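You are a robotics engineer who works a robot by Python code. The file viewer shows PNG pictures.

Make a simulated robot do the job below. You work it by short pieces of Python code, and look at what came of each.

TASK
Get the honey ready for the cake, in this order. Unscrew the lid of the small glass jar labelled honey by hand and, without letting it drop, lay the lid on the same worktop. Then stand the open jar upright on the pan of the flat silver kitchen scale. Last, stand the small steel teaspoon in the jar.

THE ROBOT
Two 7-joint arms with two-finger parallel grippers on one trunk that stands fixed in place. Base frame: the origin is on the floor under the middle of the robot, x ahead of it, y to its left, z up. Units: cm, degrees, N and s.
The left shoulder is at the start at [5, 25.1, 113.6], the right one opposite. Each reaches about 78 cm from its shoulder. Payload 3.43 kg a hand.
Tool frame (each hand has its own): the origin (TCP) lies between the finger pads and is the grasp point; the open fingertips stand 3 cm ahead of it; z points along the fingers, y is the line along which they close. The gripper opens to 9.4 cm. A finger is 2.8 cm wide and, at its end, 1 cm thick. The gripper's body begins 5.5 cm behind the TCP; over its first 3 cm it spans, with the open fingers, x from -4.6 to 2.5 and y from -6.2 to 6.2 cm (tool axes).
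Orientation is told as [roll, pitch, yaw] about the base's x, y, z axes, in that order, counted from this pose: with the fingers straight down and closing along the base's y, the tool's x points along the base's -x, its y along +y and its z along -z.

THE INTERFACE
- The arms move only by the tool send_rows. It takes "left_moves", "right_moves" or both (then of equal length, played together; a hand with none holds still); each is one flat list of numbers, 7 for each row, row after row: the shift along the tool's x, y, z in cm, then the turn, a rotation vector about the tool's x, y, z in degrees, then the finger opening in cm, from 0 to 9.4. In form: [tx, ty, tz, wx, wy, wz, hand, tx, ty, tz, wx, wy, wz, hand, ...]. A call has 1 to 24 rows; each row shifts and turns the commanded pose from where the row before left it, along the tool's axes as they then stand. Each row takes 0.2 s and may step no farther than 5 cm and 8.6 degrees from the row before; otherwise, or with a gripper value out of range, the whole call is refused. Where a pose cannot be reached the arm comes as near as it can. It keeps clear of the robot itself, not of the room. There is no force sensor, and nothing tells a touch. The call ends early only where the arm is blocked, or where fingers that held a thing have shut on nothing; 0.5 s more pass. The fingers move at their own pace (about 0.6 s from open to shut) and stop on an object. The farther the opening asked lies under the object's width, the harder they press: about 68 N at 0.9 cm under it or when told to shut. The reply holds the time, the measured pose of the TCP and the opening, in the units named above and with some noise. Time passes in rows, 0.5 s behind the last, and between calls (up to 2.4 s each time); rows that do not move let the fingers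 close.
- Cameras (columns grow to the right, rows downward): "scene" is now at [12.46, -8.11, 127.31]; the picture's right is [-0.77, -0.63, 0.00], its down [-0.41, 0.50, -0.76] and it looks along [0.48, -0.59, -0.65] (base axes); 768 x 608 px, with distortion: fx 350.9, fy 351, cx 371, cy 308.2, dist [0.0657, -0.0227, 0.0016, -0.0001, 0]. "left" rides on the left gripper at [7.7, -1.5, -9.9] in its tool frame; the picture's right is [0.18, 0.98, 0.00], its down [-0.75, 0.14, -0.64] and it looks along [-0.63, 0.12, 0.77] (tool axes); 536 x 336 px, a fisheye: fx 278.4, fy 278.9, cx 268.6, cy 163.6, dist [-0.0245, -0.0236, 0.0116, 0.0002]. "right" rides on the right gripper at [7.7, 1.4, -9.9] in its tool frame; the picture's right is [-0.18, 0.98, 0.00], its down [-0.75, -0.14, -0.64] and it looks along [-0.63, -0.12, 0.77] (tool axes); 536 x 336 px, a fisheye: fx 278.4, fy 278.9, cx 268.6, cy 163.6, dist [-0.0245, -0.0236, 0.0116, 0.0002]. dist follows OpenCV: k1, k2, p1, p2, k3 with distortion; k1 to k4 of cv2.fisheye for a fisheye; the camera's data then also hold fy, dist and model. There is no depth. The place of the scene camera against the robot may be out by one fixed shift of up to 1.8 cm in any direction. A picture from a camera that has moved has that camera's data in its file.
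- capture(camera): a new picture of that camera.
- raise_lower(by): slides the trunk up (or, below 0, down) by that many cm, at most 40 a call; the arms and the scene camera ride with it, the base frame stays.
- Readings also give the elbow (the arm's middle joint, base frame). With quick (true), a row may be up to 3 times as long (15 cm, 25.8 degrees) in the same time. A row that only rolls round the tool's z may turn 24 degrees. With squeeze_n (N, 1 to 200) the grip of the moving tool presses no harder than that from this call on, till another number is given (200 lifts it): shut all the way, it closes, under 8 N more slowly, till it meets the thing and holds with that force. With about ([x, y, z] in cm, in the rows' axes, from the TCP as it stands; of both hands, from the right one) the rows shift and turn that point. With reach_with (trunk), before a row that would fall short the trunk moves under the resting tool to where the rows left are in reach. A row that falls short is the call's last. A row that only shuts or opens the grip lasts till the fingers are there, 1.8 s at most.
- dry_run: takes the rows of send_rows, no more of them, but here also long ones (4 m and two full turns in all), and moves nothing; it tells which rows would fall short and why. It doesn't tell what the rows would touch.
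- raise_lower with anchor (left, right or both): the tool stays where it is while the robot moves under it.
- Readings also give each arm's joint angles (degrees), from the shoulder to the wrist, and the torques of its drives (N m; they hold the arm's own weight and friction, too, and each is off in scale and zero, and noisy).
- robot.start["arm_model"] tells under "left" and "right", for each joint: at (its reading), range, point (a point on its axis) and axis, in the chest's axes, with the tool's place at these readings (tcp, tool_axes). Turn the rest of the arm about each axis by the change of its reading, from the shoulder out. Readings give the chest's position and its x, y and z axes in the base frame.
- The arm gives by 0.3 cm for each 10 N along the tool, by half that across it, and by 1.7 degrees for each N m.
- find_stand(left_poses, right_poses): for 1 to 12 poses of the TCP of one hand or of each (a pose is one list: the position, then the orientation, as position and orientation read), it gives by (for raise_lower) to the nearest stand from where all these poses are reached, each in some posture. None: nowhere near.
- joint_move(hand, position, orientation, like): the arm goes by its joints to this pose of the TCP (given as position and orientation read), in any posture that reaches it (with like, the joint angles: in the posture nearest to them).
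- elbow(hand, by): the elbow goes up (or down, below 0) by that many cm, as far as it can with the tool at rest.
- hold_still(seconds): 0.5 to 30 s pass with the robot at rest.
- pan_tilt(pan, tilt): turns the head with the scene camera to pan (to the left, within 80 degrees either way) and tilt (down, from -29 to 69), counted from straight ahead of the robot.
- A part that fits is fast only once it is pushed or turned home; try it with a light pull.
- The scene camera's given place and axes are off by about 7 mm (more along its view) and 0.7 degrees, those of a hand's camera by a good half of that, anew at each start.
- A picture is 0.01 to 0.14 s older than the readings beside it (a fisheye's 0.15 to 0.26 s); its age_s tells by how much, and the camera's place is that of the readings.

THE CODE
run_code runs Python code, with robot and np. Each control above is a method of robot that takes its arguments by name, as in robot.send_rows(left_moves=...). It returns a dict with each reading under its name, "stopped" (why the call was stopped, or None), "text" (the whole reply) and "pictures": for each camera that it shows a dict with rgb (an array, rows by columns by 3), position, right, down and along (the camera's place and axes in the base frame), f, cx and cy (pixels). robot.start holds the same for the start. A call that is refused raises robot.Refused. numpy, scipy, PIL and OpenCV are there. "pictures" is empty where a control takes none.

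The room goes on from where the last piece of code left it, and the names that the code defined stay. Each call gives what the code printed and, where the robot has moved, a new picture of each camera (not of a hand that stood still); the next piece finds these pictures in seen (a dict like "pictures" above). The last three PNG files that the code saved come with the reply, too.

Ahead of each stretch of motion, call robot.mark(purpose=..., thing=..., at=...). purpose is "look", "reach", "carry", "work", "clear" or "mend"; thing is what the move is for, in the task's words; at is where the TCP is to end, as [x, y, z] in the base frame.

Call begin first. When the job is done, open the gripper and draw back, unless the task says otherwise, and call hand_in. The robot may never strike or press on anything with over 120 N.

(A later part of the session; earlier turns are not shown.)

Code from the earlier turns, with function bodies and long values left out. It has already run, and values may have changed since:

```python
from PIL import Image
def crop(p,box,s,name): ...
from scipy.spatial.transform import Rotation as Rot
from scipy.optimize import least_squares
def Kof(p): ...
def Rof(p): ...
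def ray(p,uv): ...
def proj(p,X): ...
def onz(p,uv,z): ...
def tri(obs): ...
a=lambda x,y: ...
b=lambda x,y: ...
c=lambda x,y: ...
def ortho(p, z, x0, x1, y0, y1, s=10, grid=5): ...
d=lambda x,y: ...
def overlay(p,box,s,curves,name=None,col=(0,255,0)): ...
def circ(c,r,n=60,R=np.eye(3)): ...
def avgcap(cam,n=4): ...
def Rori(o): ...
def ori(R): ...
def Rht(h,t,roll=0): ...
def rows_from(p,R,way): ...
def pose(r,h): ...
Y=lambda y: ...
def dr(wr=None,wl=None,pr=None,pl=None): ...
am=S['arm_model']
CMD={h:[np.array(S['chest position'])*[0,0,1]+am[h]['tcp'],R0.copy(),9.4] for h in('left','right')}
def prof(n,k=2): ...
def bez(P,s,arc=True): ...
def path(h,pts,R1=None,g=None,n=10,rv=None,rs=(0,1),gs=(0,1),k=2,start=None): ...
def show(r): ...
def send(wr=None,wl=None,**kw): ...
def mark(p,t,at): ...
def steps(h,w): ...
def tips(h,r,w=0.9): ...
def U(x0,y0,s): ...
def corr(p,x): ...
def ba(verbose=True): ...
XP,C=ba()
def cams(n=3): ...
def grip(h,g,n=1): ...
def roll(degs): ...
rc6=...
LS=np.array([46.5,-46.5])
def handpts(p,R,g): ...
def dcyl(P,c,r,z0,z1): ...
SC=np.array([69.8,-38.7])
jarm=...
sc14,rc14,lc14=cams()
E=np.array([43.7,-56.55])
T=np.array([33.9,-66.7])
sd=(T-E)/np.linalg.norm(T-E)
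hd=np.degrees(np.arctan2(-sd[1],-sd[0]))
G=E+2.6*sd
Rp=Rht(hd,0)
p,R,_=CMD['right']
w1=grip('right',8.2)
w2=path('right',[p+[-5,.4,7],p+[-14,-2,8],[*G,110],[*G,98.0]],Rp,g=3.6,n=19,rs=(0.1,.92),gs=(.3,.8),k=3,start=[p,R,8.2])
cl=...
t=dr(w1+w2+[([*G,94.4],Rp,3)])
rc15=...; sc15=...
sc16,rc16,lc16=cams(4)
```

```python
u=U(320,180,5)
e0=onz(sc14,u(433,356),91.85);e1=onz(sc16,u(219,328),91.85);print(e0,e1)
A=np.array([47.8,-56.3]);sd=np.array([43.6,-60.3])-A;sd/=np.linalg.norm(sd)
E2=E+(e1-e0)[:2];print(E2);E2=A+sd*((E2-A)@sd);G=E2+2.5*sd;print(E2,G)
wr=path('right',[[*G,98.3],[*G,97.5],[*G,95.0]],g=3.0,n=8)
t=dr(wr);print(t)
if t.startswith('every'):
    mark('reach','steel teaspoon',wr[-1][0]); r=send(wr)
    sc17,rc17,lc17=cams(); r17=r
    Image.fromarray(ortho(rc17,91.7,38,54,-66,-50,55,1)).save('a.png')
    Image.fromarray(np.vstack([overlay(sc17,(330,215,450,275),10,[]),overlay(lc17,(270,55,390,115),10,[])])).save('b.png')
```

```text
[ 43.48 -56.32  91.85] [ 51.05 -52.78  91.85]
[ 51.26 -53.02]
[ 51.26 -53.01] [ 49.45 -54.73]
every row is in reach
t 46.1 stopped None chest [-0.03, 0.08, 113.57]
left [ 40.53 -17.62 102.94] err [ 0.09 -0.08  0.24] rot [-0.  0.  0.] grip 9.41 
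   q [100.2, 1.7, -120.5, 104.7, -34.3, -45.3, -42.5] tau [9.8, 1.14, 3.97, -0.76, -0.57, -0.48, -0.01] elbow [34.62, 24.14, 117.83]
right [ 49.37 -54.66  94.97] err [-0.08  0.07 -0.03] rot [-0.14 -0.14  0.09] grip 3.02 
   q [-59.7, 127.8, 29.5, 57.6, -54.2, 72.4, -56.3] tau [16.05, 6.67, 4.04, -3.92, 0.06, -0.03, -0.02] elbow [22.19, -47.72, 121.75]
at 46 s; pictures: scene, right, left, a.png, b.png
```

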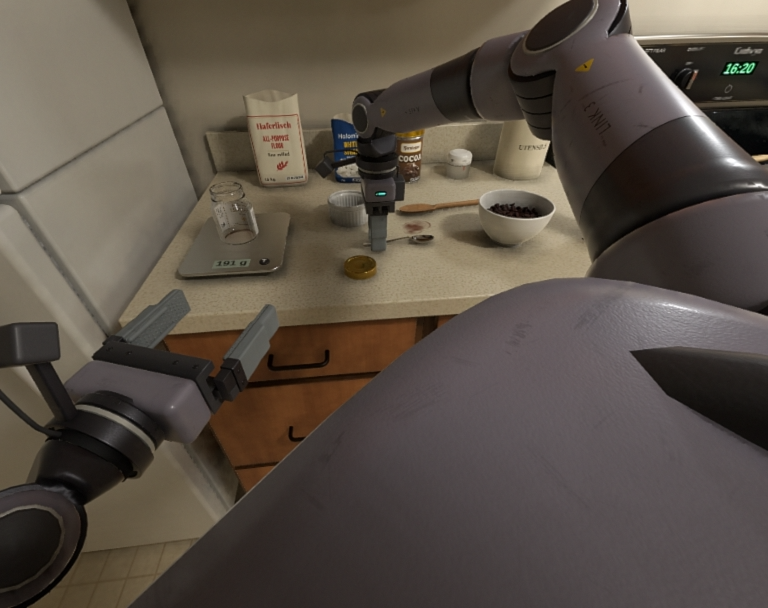

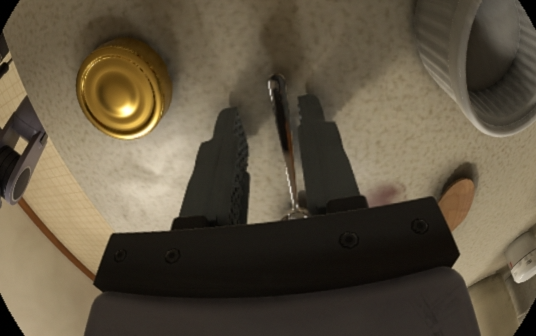

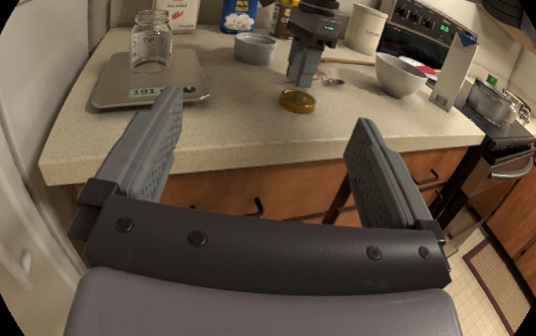

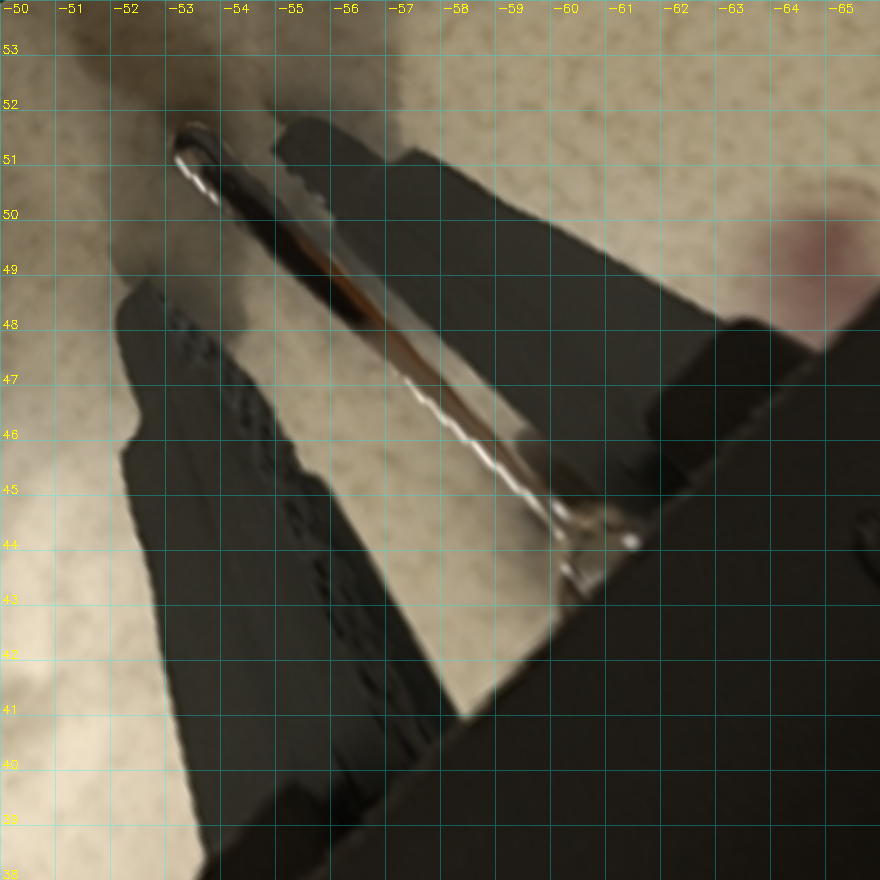

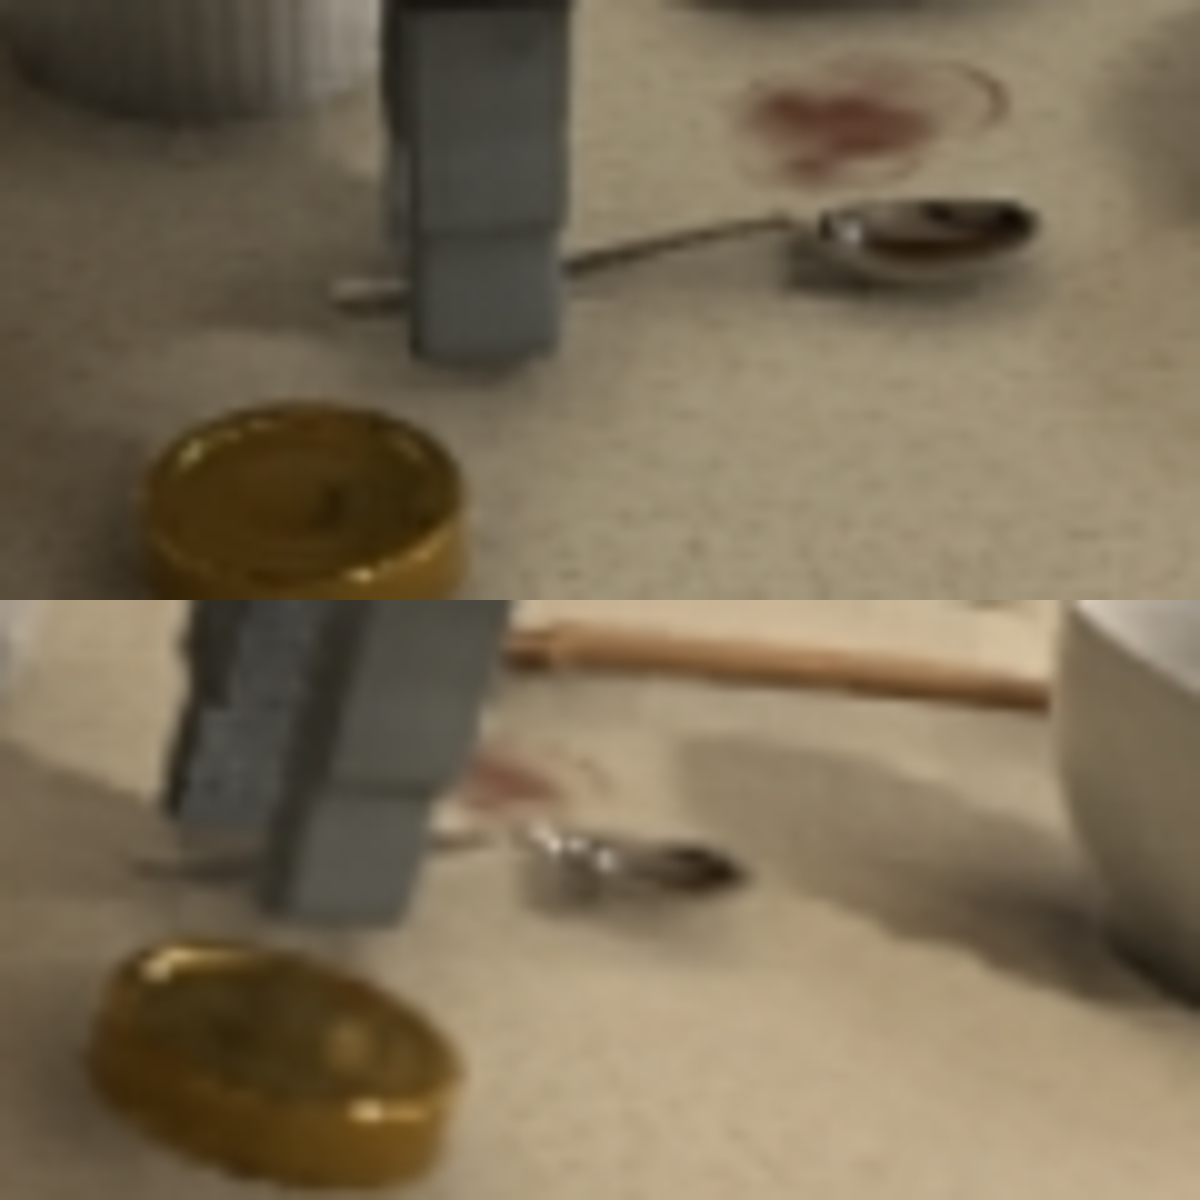

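```python
G=np.array([49.74,-55.05])
wr=path('right',[[*G,94.45]],n=2); wr+=[(wr[-1][0],wr[-1][1],0)]
mark('reach','steel teaspoon',wr[-1][0]); r=send(wr,squeeze_n=25)
sc18,rc18,lc18=cams(); r18=r
crop(rc18,(190,40,360,230),5,'a.png')
Image.fromarray(np.vstack([overlay(sc18,(330,215,450,275),10,[]),overlay(lc18,(270,55,390,115),10,[])])).save('b.png')
```

```text
t 48.8 stopped None chest [-0.05, 0.1, 113.57]
left [ 40.51 -17.6  102.95] err [ 0.07 -0.06  0.25] rot [-0.  0.  0.] grip 9.41 
   q [100.2, 1.7, -120.5, 104.7, -34.3, -45.3, -42.5] tau [10.1, 1.26, 4.12, -0.6, -0.54, -0.5, -0.06] elbow [34.62, 24.14, 117.83]
right [ 49.92 -54.97  94.56] err [0.18 0.08 0.11] rot [-0.07 -0.21  0.09] grip 0.8 
   q [-61.9, 128.5, 30.1, 55.0, -53.2, 72.2, -57.8] tau [13.62, 6.54, 3.6, -3.9, 0.11, -0.09, -0.04] elbow [22.86, -47.76, 121.15]
at 49 s; pictures: scene, right, left, a.png, b.png
```

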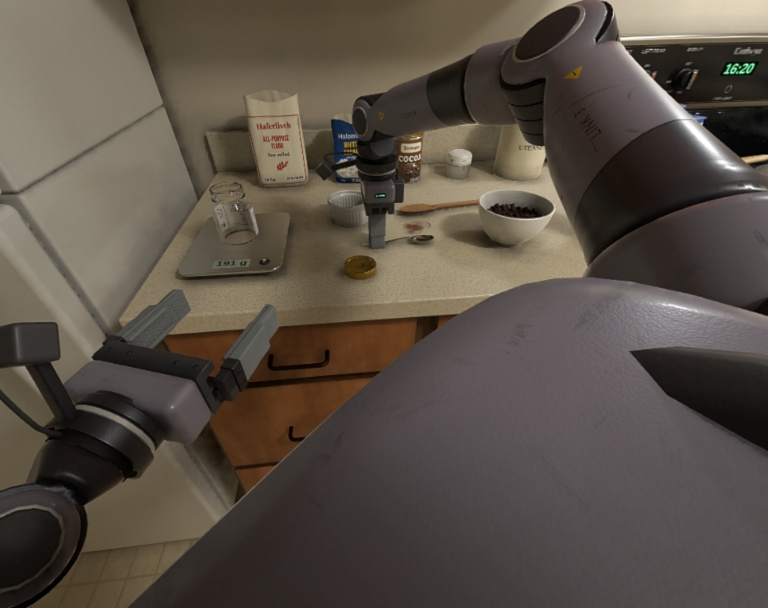

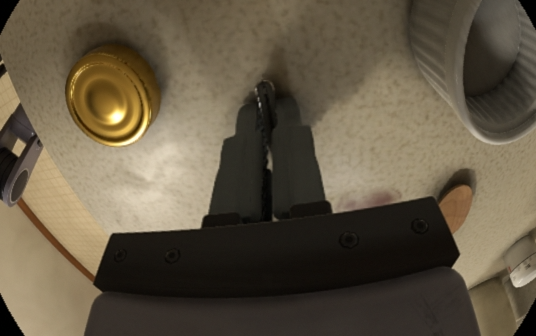

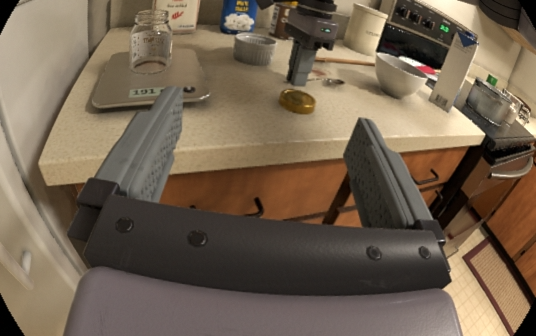

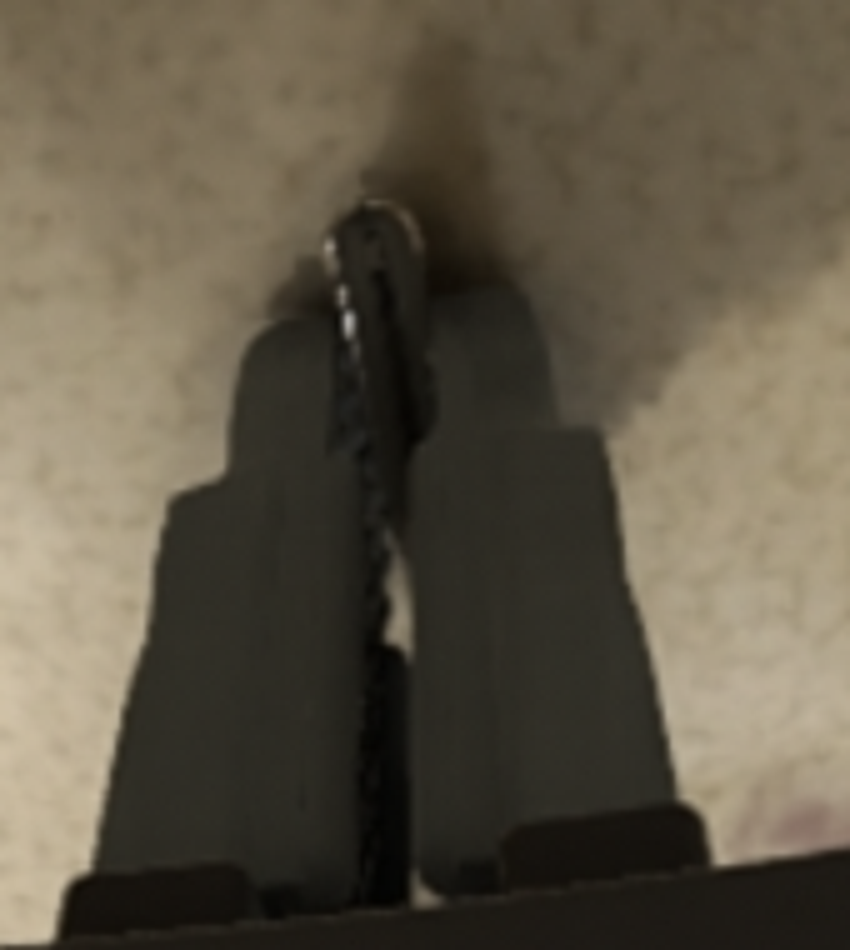

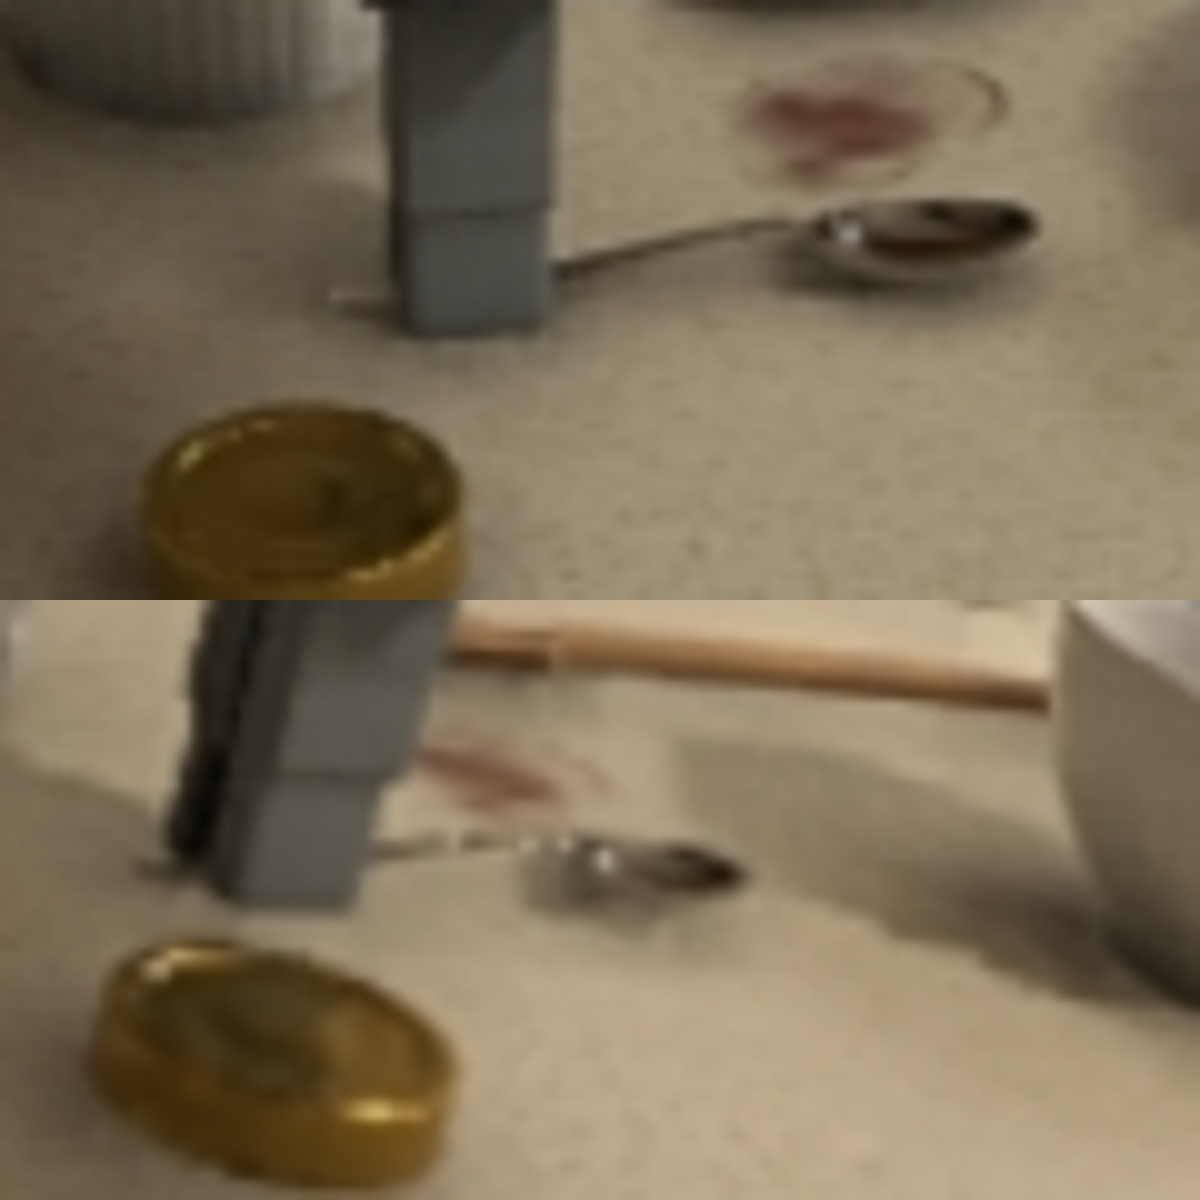

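```python
X,e=tri([(sc18,U(330,215,10)(1040,218)),(lc18,U(270,55,10)(748,272))]);p,R=pose(r18,'right');print(X,e,R.T@(X-p))
wr=path('right',[[*G,98.5]],n=5)
mark('carry','steel teaspoon',wr[-1][0]); r=send(wr)
sc19,rc19,lc19=cams(); r19=r
SP=np.array([[2.3,0,2.7],[1,0,2.9],[0,0,2.85],[-2,0,2.5],[-4,0,2.15],[-6,0,1.9],[-7.3,0,2.0],[-9.4,1.35,2.2],[-9.4,-1.35,2.2],[-9.4,0,3],[-11.9,0,2.3]])
def spoon(p,R): return np.array(p)+SP@R.T
cur=[spoon(*pose(r,'right'))]
crop(rc19,(190,40,360,230),4,'a.png')
Image.fromarray(np.vstack([overlay(sc19,(330,200,450,260),10,cur),overlay(lc19,(270,35,390,95),10,cur)])).save('b.png')
```

```text
[ 41.62 -62.84  92.6 ] [array([0.1, 0.4]), array([-0.1, -0.3])] [-11.43  -0.53   1.94]
t 50.3 stopped None chest [-0.03, 0.07, 113.65]
left [ 40.54 -17.62 102.92] err [ 0.1  -0.08  0.22] rot [0.04 0.09 0.  ] grip 9.41 
   q [100.1, 1.6, -120.6, 104.6, -34.4, -45.3, -42.5] tau [10.08, 0.44, 4.29, -0.79, -0.55, -0.48, -0.07] elbow [34.37, 24.12, 117.93]
right [ 49.7  -54.9   98.45] err [-0.04  0.15 -0.05] rot [-0.07 -0.21  0.09] grip 0.8 
   q [-57.7, 128.1, 32.2, 54.6, -55.6, 77.7, -57.2] tau [15.77, 6.74, 3.9, -3.39, -0.03, 0.09, 0.0] elbow [22.17, -47.82, 122.51]
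at 50 s; pictures: scene, right, left, a.png, b.png
```

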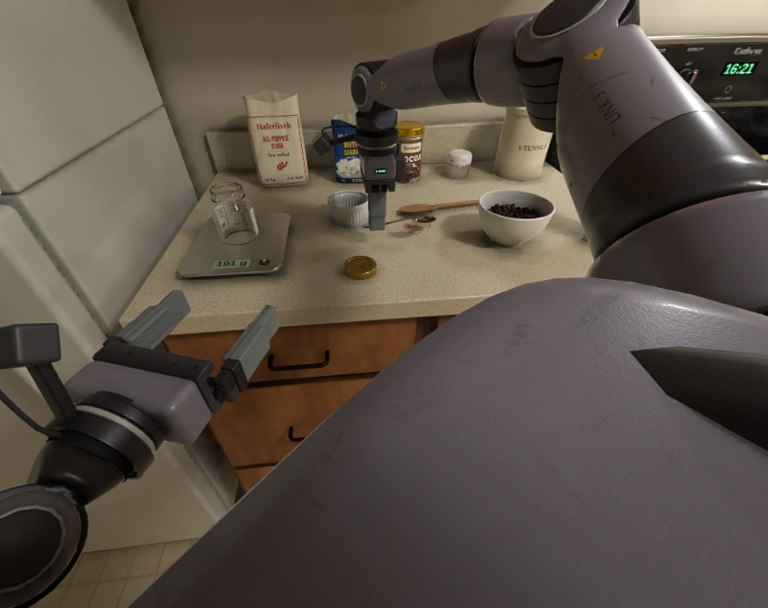

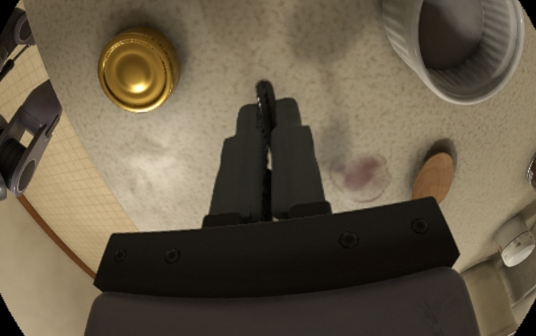

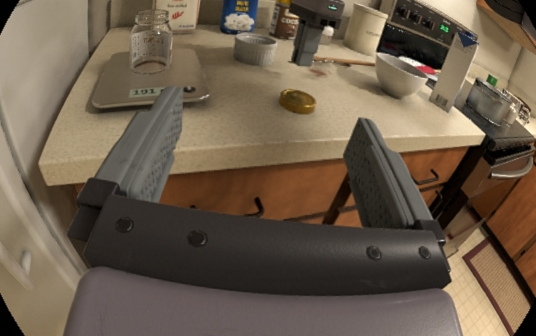

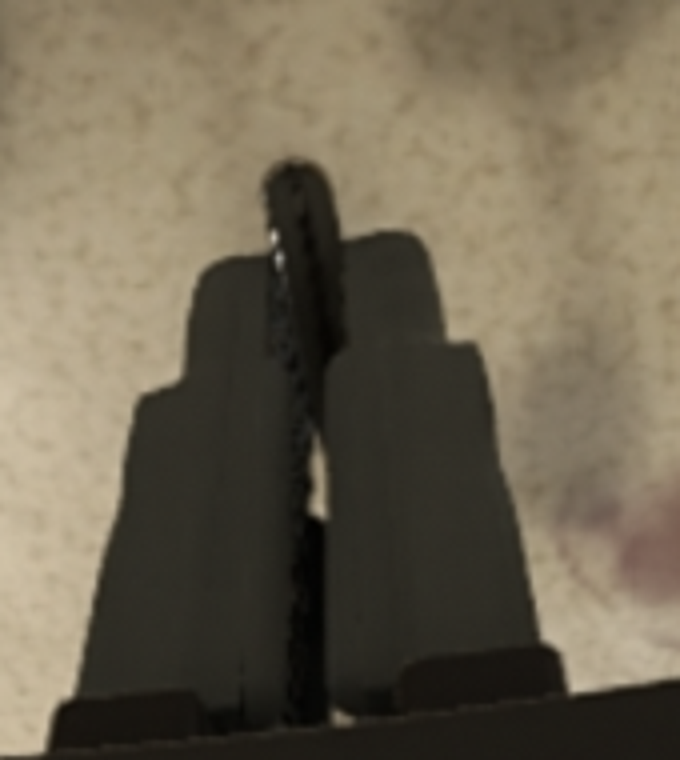

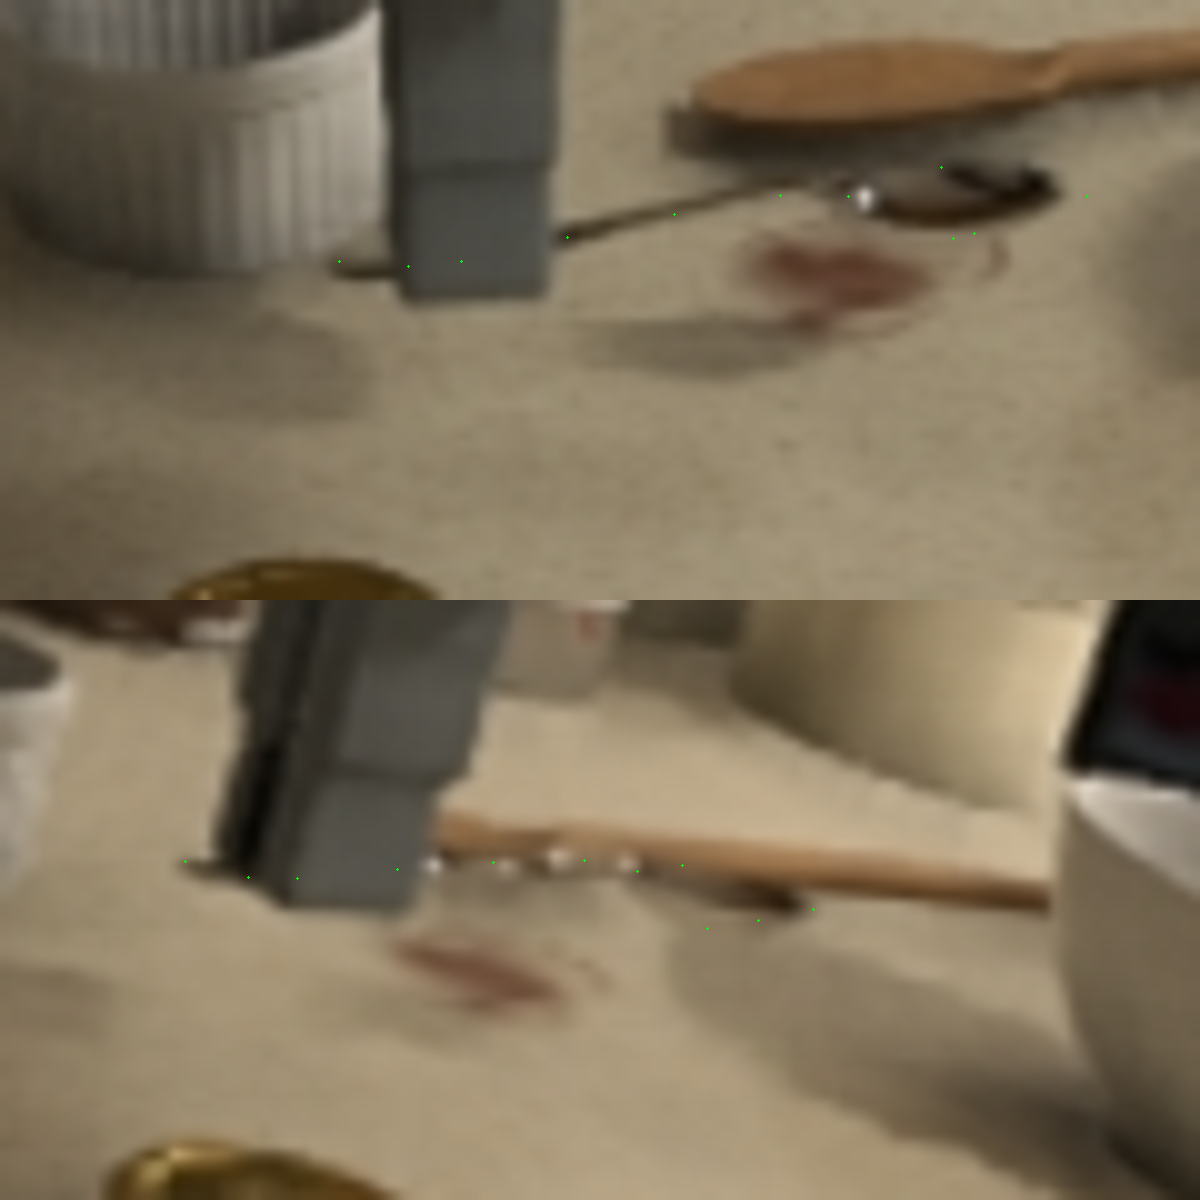

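```python
SP=np.array([[2.3,0,2.8],[1,0,2.9],[0,0,2.85],[-1,0,2.7],[-2,0,2.5],[-3,0,2.3],[-4,0,2.05],[-5,0,1.85],[-6,0,1.7],[-7.2,0,1.85],[-8.2,1.1,1.9],[-8.2,-1.1,1.9],[-9.2,1.35,2.0],[-9.2,-1.35,2.0],[-8.2,0,2.7],[-9.2,0,2.9],[-10.5,0,2.7],[-10.6,1,2.05],[-10.6,-1,2.05],[-11.5,0,2.1]])
TIP=SP[-1];JC=np.array([69.8,-38.72])
def ins(hd,t,tipx,tipz):
    R=Rht(hd,t);h=np.array([np.cos(np.radians(hd)),np.sin(np.radians(hd))]);return np.array([*(JC+tipx*h),tipz])-R@TIP,R
for hd in(0,-10,-20):
  for t in(75,70):
    ph,Rh=ins(hd,t,-0.7,104.2);pf,Rf=ins(hd,t,-1.4,93.6)
    w=path('right',[[*G,108],[54,-50,119],ph+[-4,-2,4],ph],Rh,n=18,rs=(0.05,.9),k=3)
    cl=[min(dcyl(spoon(*q[:2]),JC,3.55,93,102.8),spoon(*q[:2])[:,2].min()-91.5,dcyl(spoon(*q[:2]),[61.5,-60.3],4.5,91,96)) for q in w]
    print(hd,t,ph,pf,np.round(cl,1),steps('right',w),dr(w+[(pf,Rf,0),(pf-8*Rf[:,2]+[0,0,3],Rf,3)]))
```

```text
0 75 [ 70.05 -38.72 115.85] [ 69.35 -38.72 105.25] [ 4.7  6.   7.2  8.7 10.  11.2 12.4 13.1 13.1 13.3 13.7 10.9  8.1  5.3  3.   2.4  1.8  1.4] (np.float64(2.495263040359924), np.float64(6.759343012825713)) every row is in reach
0 70 [ 71.06 -38.72 115.72] [ 70.36 -38.72 105.12] [ 4.7  6.   7.3  8.9 10.3 11.6 12.8 13.3 13.4 13.6 13.6 10.9  8.2  5.3  3.   2.4  1.8  1.4] (np.float64(2.5393811301641644), np.float64(6.440824229486377)) every row is in reach
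-10 75 [ 70.04 -38.76 115.85] [ 69.35 -38.64 105.25] [ 4.7  6.   7.2  8.7 10.1 11.3 12.4 13.3 13.4 13.6 13.8 11.   8.1  5.3  3.   2.4  1.8  1.4] (np.float64(2.4935544949163075), np.float64(7.142751939706609)) every row is in reach
-10 70 [ 71.04 -38.94 115.72] [ 70.35 -38.82 105.12] [ 4.7  6.   7.3  8.9 10.3 11.6 12.8 13.5 13.7 13.9 13.8 11.   8.2  5.4  3.   2.4  1.8  1.4] (np.float64(2.5309153114455523), np.float64(6.851205219780861)) every row is in reach
-20 75 [ 70.03 -38.8  115.85] [ 69.38 -38.57 105.25] [ 4.7  6.   7.2  8.7 10.1 11.4 12.5 13.4 13.6 13.8 13.9 11.   8.1  5.3  3.   2.4  1.8  1.4] (np.float64(2.4915573647282026), np.float64(7.5751155286791)) every row is in reach
-20 70 [ 70.98 -39.15 115.72] [ 70.33 -38.91 105.12] [ 4.7  6.   7.3  8.9 10.4 11.6 12.8 13.8 13.9 14.1 13.9 11.1  8.2  5.4  3.   2.4  1.8  1.4] (np.float64(2.5209771128595233), np.float64(7.311147219242467)) every row is in reach
at 50 s; pictures: scene
```

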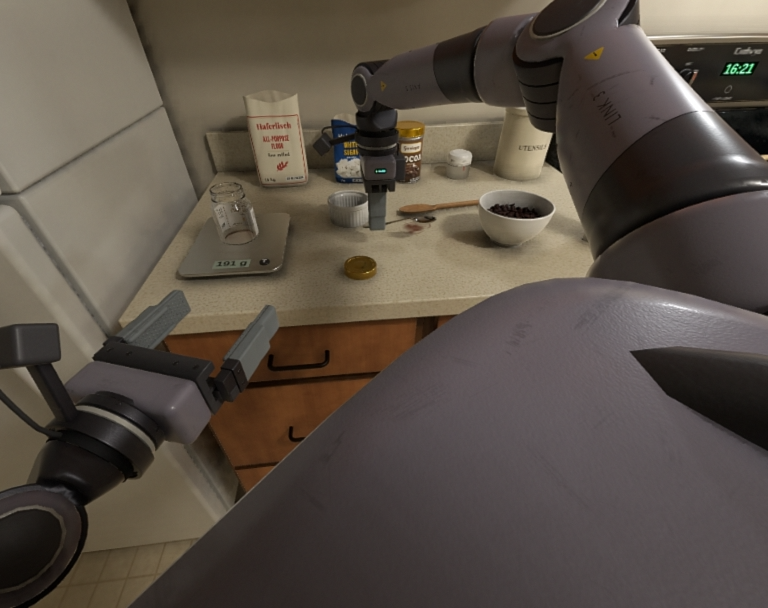

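```python
ph,Rh=ins(0,77,-0.6,104.2)
wr=path('right',[[*G,108],[54,-50,119],ph+[-4,-2,4],ph],Rh,n=18,rs=(0.05,.9),k=3)
t=dr(wr+[(*ins(0,77,-1.2,93.7),0)]);print(t)
if t.startswith('every'):
    mark('carry','steel teaspoon, to the honey jar',ph); r=send(wr)
    sc20,rc20,lc20=cams(); r20=r
    cur=[spoon(*pose(r,'right')),circ([*JC,102.75],2.62,30),circ([*JC,93.7],3.45,30)]
    overlay(sc20,(160,90,300,260),6,cur,'a.png');overlay(lc20,(100,0,210,90),8,cur,'b.png');overlay(rc20,(190,60,360,240),5,cur,'c.png')
```

```text
every row is in reach
t 54.9 stopped None chest [0.06, -0.1, 113.65]
left [ 40.53 -17.63 102.93] err [ 0.09 -0.09  0.23] rot [-0.06 -0.08 -0.  ] grip 9.41 
   q [100.0, 1.6, -120.6, 104.6, -34.5, -45.3, -42.5] tau [9.52, 1.41, 4.2, -0.92, -0.55, -0.49, -0.05] elbow [34.4, 24.2, 117.82]
right [ 69.63 -38.75 115.94] err [-0.11 -0.03  0.06] rot [0.36 0.1  0.26] grip 0.8 
   q [-58.8, 131.3, 51.8, 76.3, -139.5, 19.4, 76.2] tau [17.87, 4.84, 6.4, -3.55, -0.15, -0.41, -0.08] elbow [23.75, -46.36, 123.36]
at 55 s; pictures: scene, right, left, a.png, b.png, c.png
```

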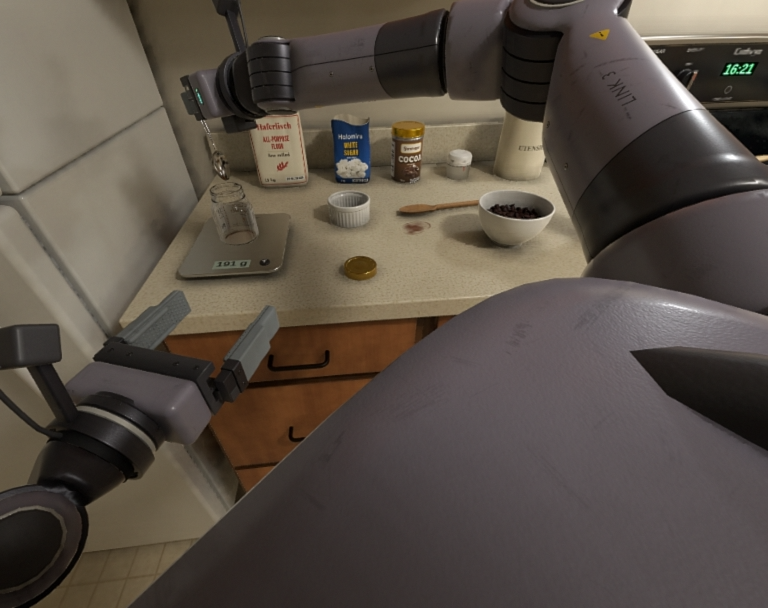

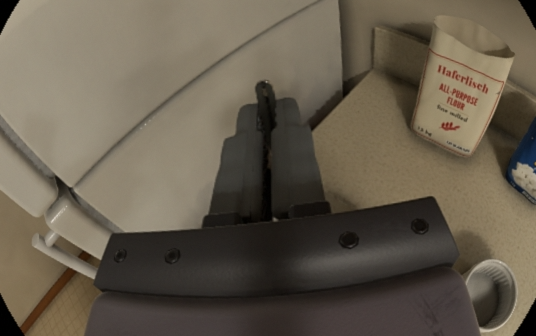

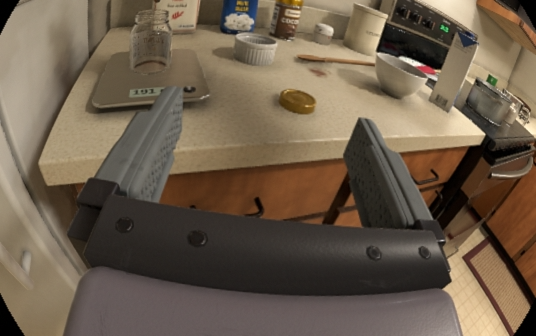

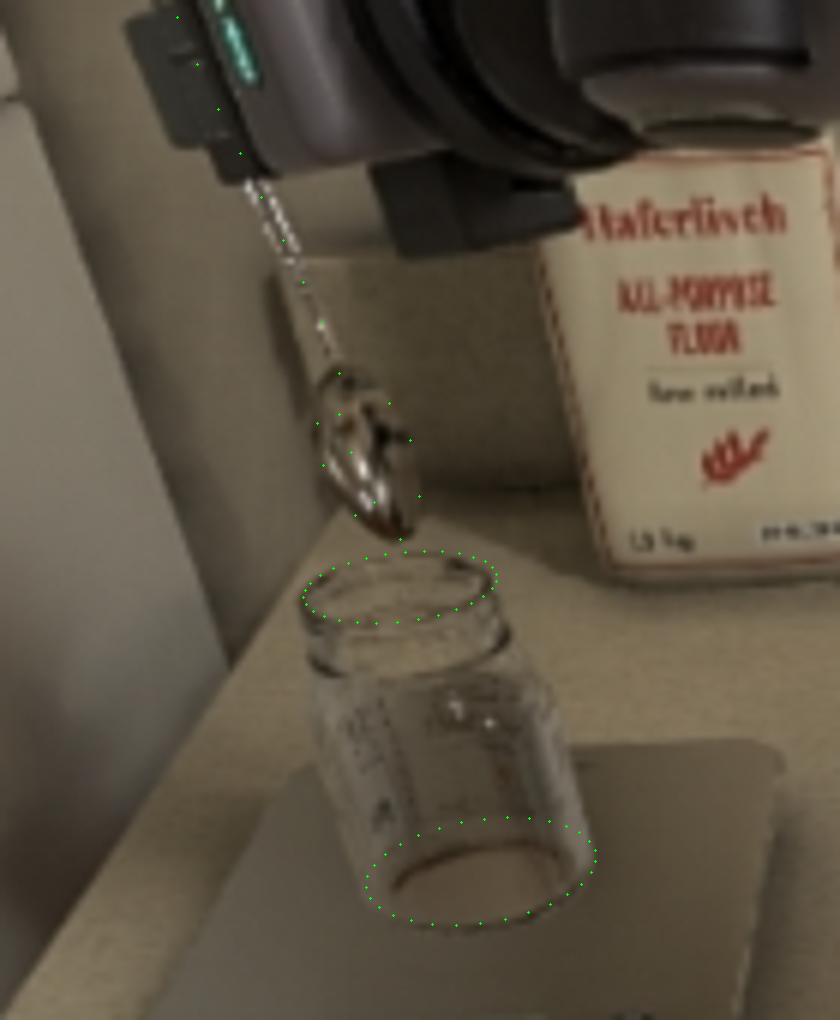

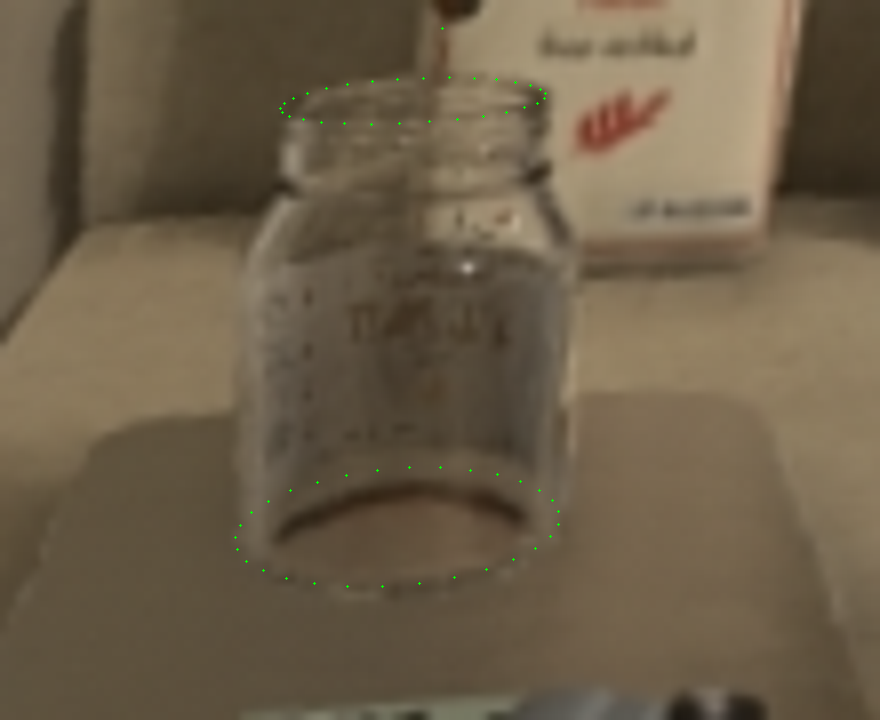

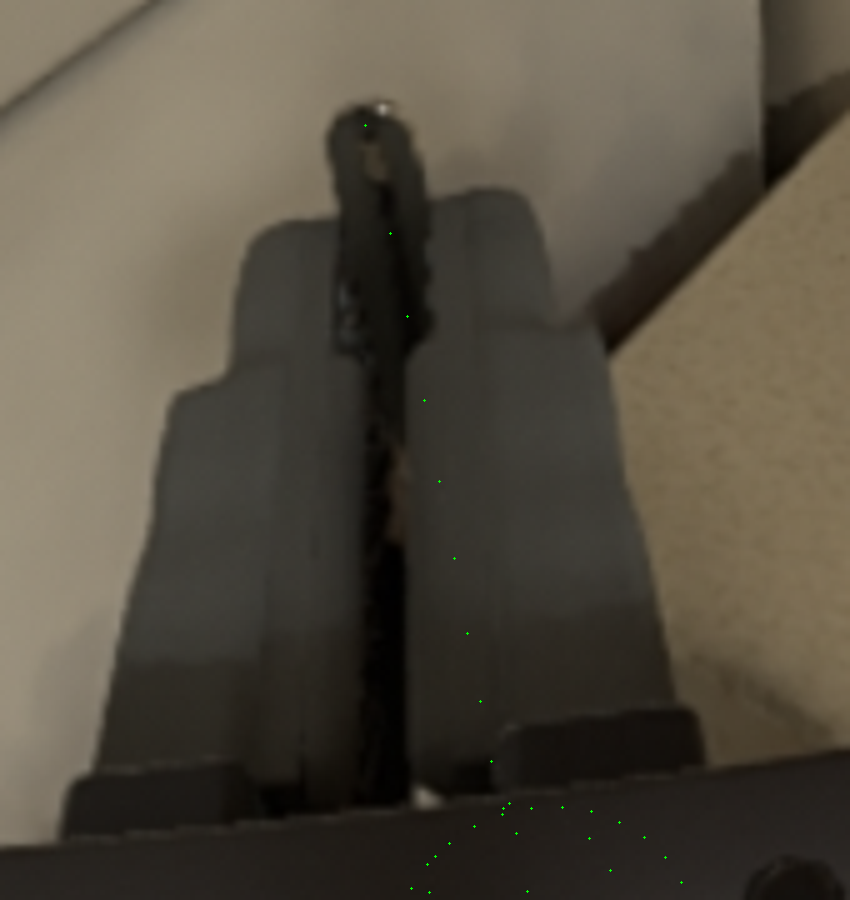

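```python
pf,Rf=ins(0,77,-0.9,93.85)
wr=path('right',[pf+[0,0,.3]],n=8,k=3)+[(pf,Rf,0)]
t=dr(wr);print(t)
if t.startswith('every'):
    mark('carry','steel teaspoon, into the honey jar',pf); r=send(wr)
    sc21,rc21,lc21=cams(); r21=r
    cur=[spoon(*pose(r,'right'))]
    overlay(sc21,(170,150,310,290),6,cur,'a.png');overlay(lc21,(100,0,210,105),8,cur,'b.png');overlay(rc21,(190,60,360,240),5,cur,'c.png')
```

```text
right hand would fall short: row 6, 7 (row 6: joint 1, 5 at its end (1 is at the shoulder); short by 1.7 cm and 1.0 degrees; another posture of the arm reaches the last pose; with reach_with the robot looks for a place from which the rows are in reach)
at 55 s; pictures: scene
```

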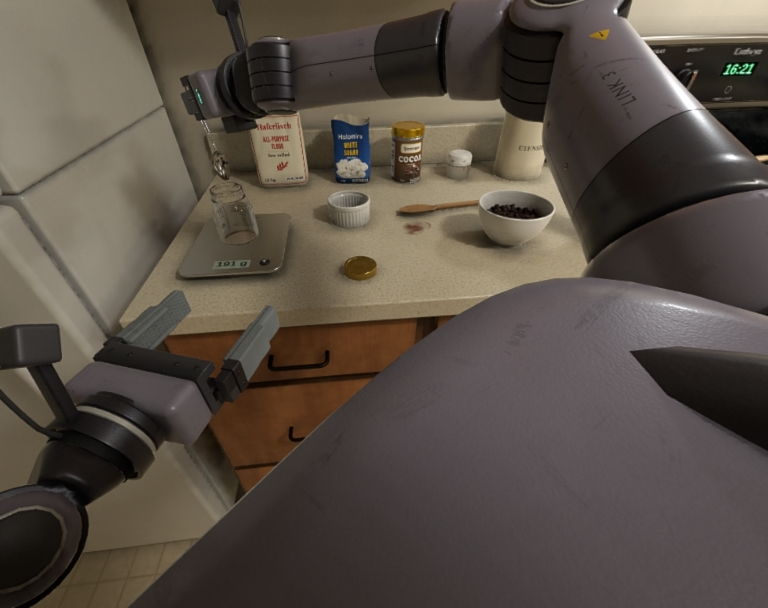

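```python
def fk(h,q,chest):
    m=am[h];R=np.eye(3);t=np.zeros(3);pts=[]
    for i in range(7):
        a=np.array(m['axis'][i]);c=np.array(m['point'][i]);Ri=Rot.from_rotvec(a/np.linalg.norm(a)*(q[i]-m['at'][i]),degrees=True).as_matrix()
        pts.append(R@c+t+chest);t=t+R@(c-Ri@c);R=R@Ri
    return R@m['tcp']+t+chest,R@np.array(m['tool_axes']).T,pts
q0=np.array(r20['right_joint angles']);ch=np.array(r20['chest position']);print(fk('right',q0,ch)[0])
def ik1(p,R,j1):
    def f(x):
        a,B,_=fk('right',np.r_[j1,x],ch);return np.r_[a-p,Rot.from_matrix(B@R.T).as_rotvec()*20]
    s=least_squares(f,q0[1:]);return np.r_[j1,s.x].round(0),round(s.cost,3)
for hd in(10,0,-10,-20):
  for t in(77,73,70):
    pf,Rf=ins(hd,t,-0.9-(77-t)*.15,93.85)
    w=path('right',[pf+[0,0,.3]],Rf,n=8,k=3)+[(pf,Rf,0),(pf-[0,0,.3],Rf,0)]
    print(hd,t,ik1(pf,Rf,-65),dr(w)[:90])
```

```text
[ 69.67 -38.78 115.93]
10 77 (array([ -65.,  133.,   38.,   74., -230.,   12.,  169.]), np.float64(0.0)) right hand would fall short: row 5, 6, 7, 10 (row 5: joint 1, 5 at its end (1 is at the sh
10 73 (array([ -65.,  133.,   40.,   72., -221.,    6.,  159.]), np.float64(0.0)) right hand would fall short: row 7, 10 (row 7: joint 1, 5 at its end (1 is at the shoulder
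10 70 (array([ -65.,  134.,   41.,   71., -185.,    2.,  123.]), np.float64(0.0)) every row is in reach
0 77 (array([ -65.,  134.,   40.,   78., -186.,   22.,  128.]), np.float64(0.0)) right hand would fall short: row 6, 7, 10 (row 6: joint 1, 5 at its end (1 is at the shoul
0 73 (array([ -65.,  135.,   42.,   77., -171.,   18.,  113.]), np.float64(0.0)) right hand would fall short: row 10 (row 10: joint 1, 5 at its end (1 is at the shoulder);
0 70 (array([ -65.,  135.,   43.,   75., -156.,   17.,   98.]), np.float64(0.0)) every row is in reach
-10 77 (array([ -65.,  138.,   40.,   80., -171.,   34.,  119.]), np.float64(0.0)) right hand would fall short: row 7 (row 7: joint 1, 5 at its end (1 is at the shoulder); s
-10 73 (array([ -65.,  138.,   42.,   78., -161.,   31.,  109.]), np.float64(0.0)) every row is in reach
-10 70 (array([ -65.,  138.,   43.,   77., -152.,   30.,  101.]), np.float64(0.0)) every row is in reach
-20 77 (array([ -65.,  144.,   39.,   79., -160.,   45.,  117.]), np.float64(0.0)) every row is in reach
-20 73 (array([ -65.,  143.,   41.,   78., -153.,   43.,  110.]), np.float64(0.0)) every row is in reach
-20 70 (array([ -65.,  143.,   42.,   76., -147.,   41.,  104.]), np.float64(0.0)) every row is in reach
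at 55 s; pictures: scene
```

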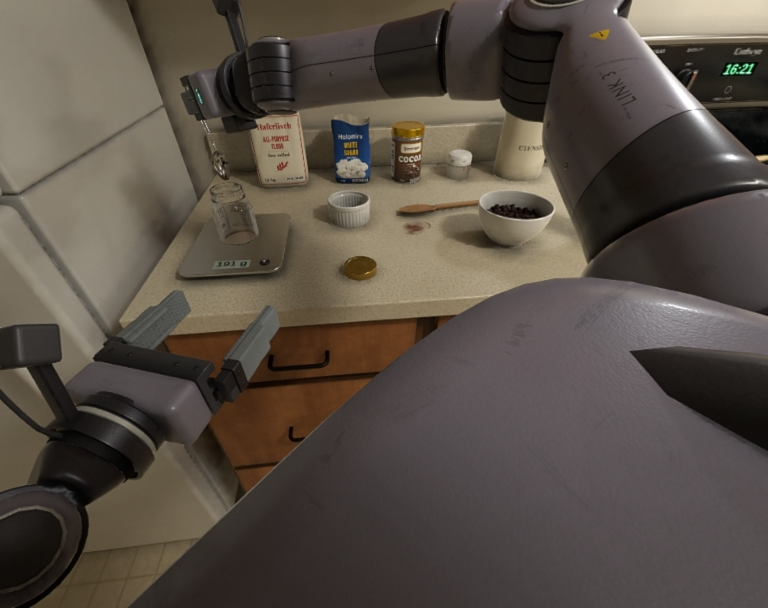

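```python
pf,Rf=ins(-15,72,-1.7,93.85)
wr=path('right',[pf+[0,0,.3]],Rf,n=9,k=3)+[(pf,Rf,0)]
def neck(p,R):
    P=spoon(p,R);m=(P[:,2]>100)&(P[:,2]<103.0)
    return np.linalg.norm(P[m,:2]-JC,axis=1).max() if m.any() else 0
nk=[neck(*w[:2]) for w in wr];print(np.round(nk,2))
t=dr(wr);print(t)
if t.startswith('every') and max(nk)<1.8:
    mark('carry','steel teaspoon, into the honey jar',pf); r=send(wr)
    sc21,rc21,lc21=cams(); r21=r
    cur=[spoon(*pose(r,'right'))]
    overlay(sc21,(170,150,310,290),6,cur,'a.png');overlay(lc21,(100,0,210,105),8,cur,'b.png');overlay(rc21,(190,60,360,240),5,cur,'c.png')
```

```text
[0.   0.74 1.24 1.49 1.55 0.43 0.63 1.13 1.12 1.62]
every row is in reach
t 57.3 stopped None chest [0.06, -0.1, 113.6]
left [ 40.54 -17.63 102.93] err [ 0.1  -0.09  0.23] rot [ 0.05  0.08 -0.  ] grip 9.41 
   q [100.1, 1.6, -120.6, 104.6, -34.5, -45.3, -42.5] tau [9.79, 0.96, 4.09, -0.81, -0.55, -0.52, -0.04] elbow [34.62, 23.99, 117.89]
right [ 69.62 -38.73 105.59] err [-0.04 -0.05  0.15] rot [-0.06  0.12  0.01] grip 0.8 
   q [-66.5, 138.8, 45.5, 78.0, -154.6, 37.5, 103.7] tau [18.38, 2.74, 6.21, -3.16, -0.54, 0.19, -0.03] elbow [27.14, -43.75, 121.77]
at 57 s; pictures: scene, right, left, a.png, b.png, c.png
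```

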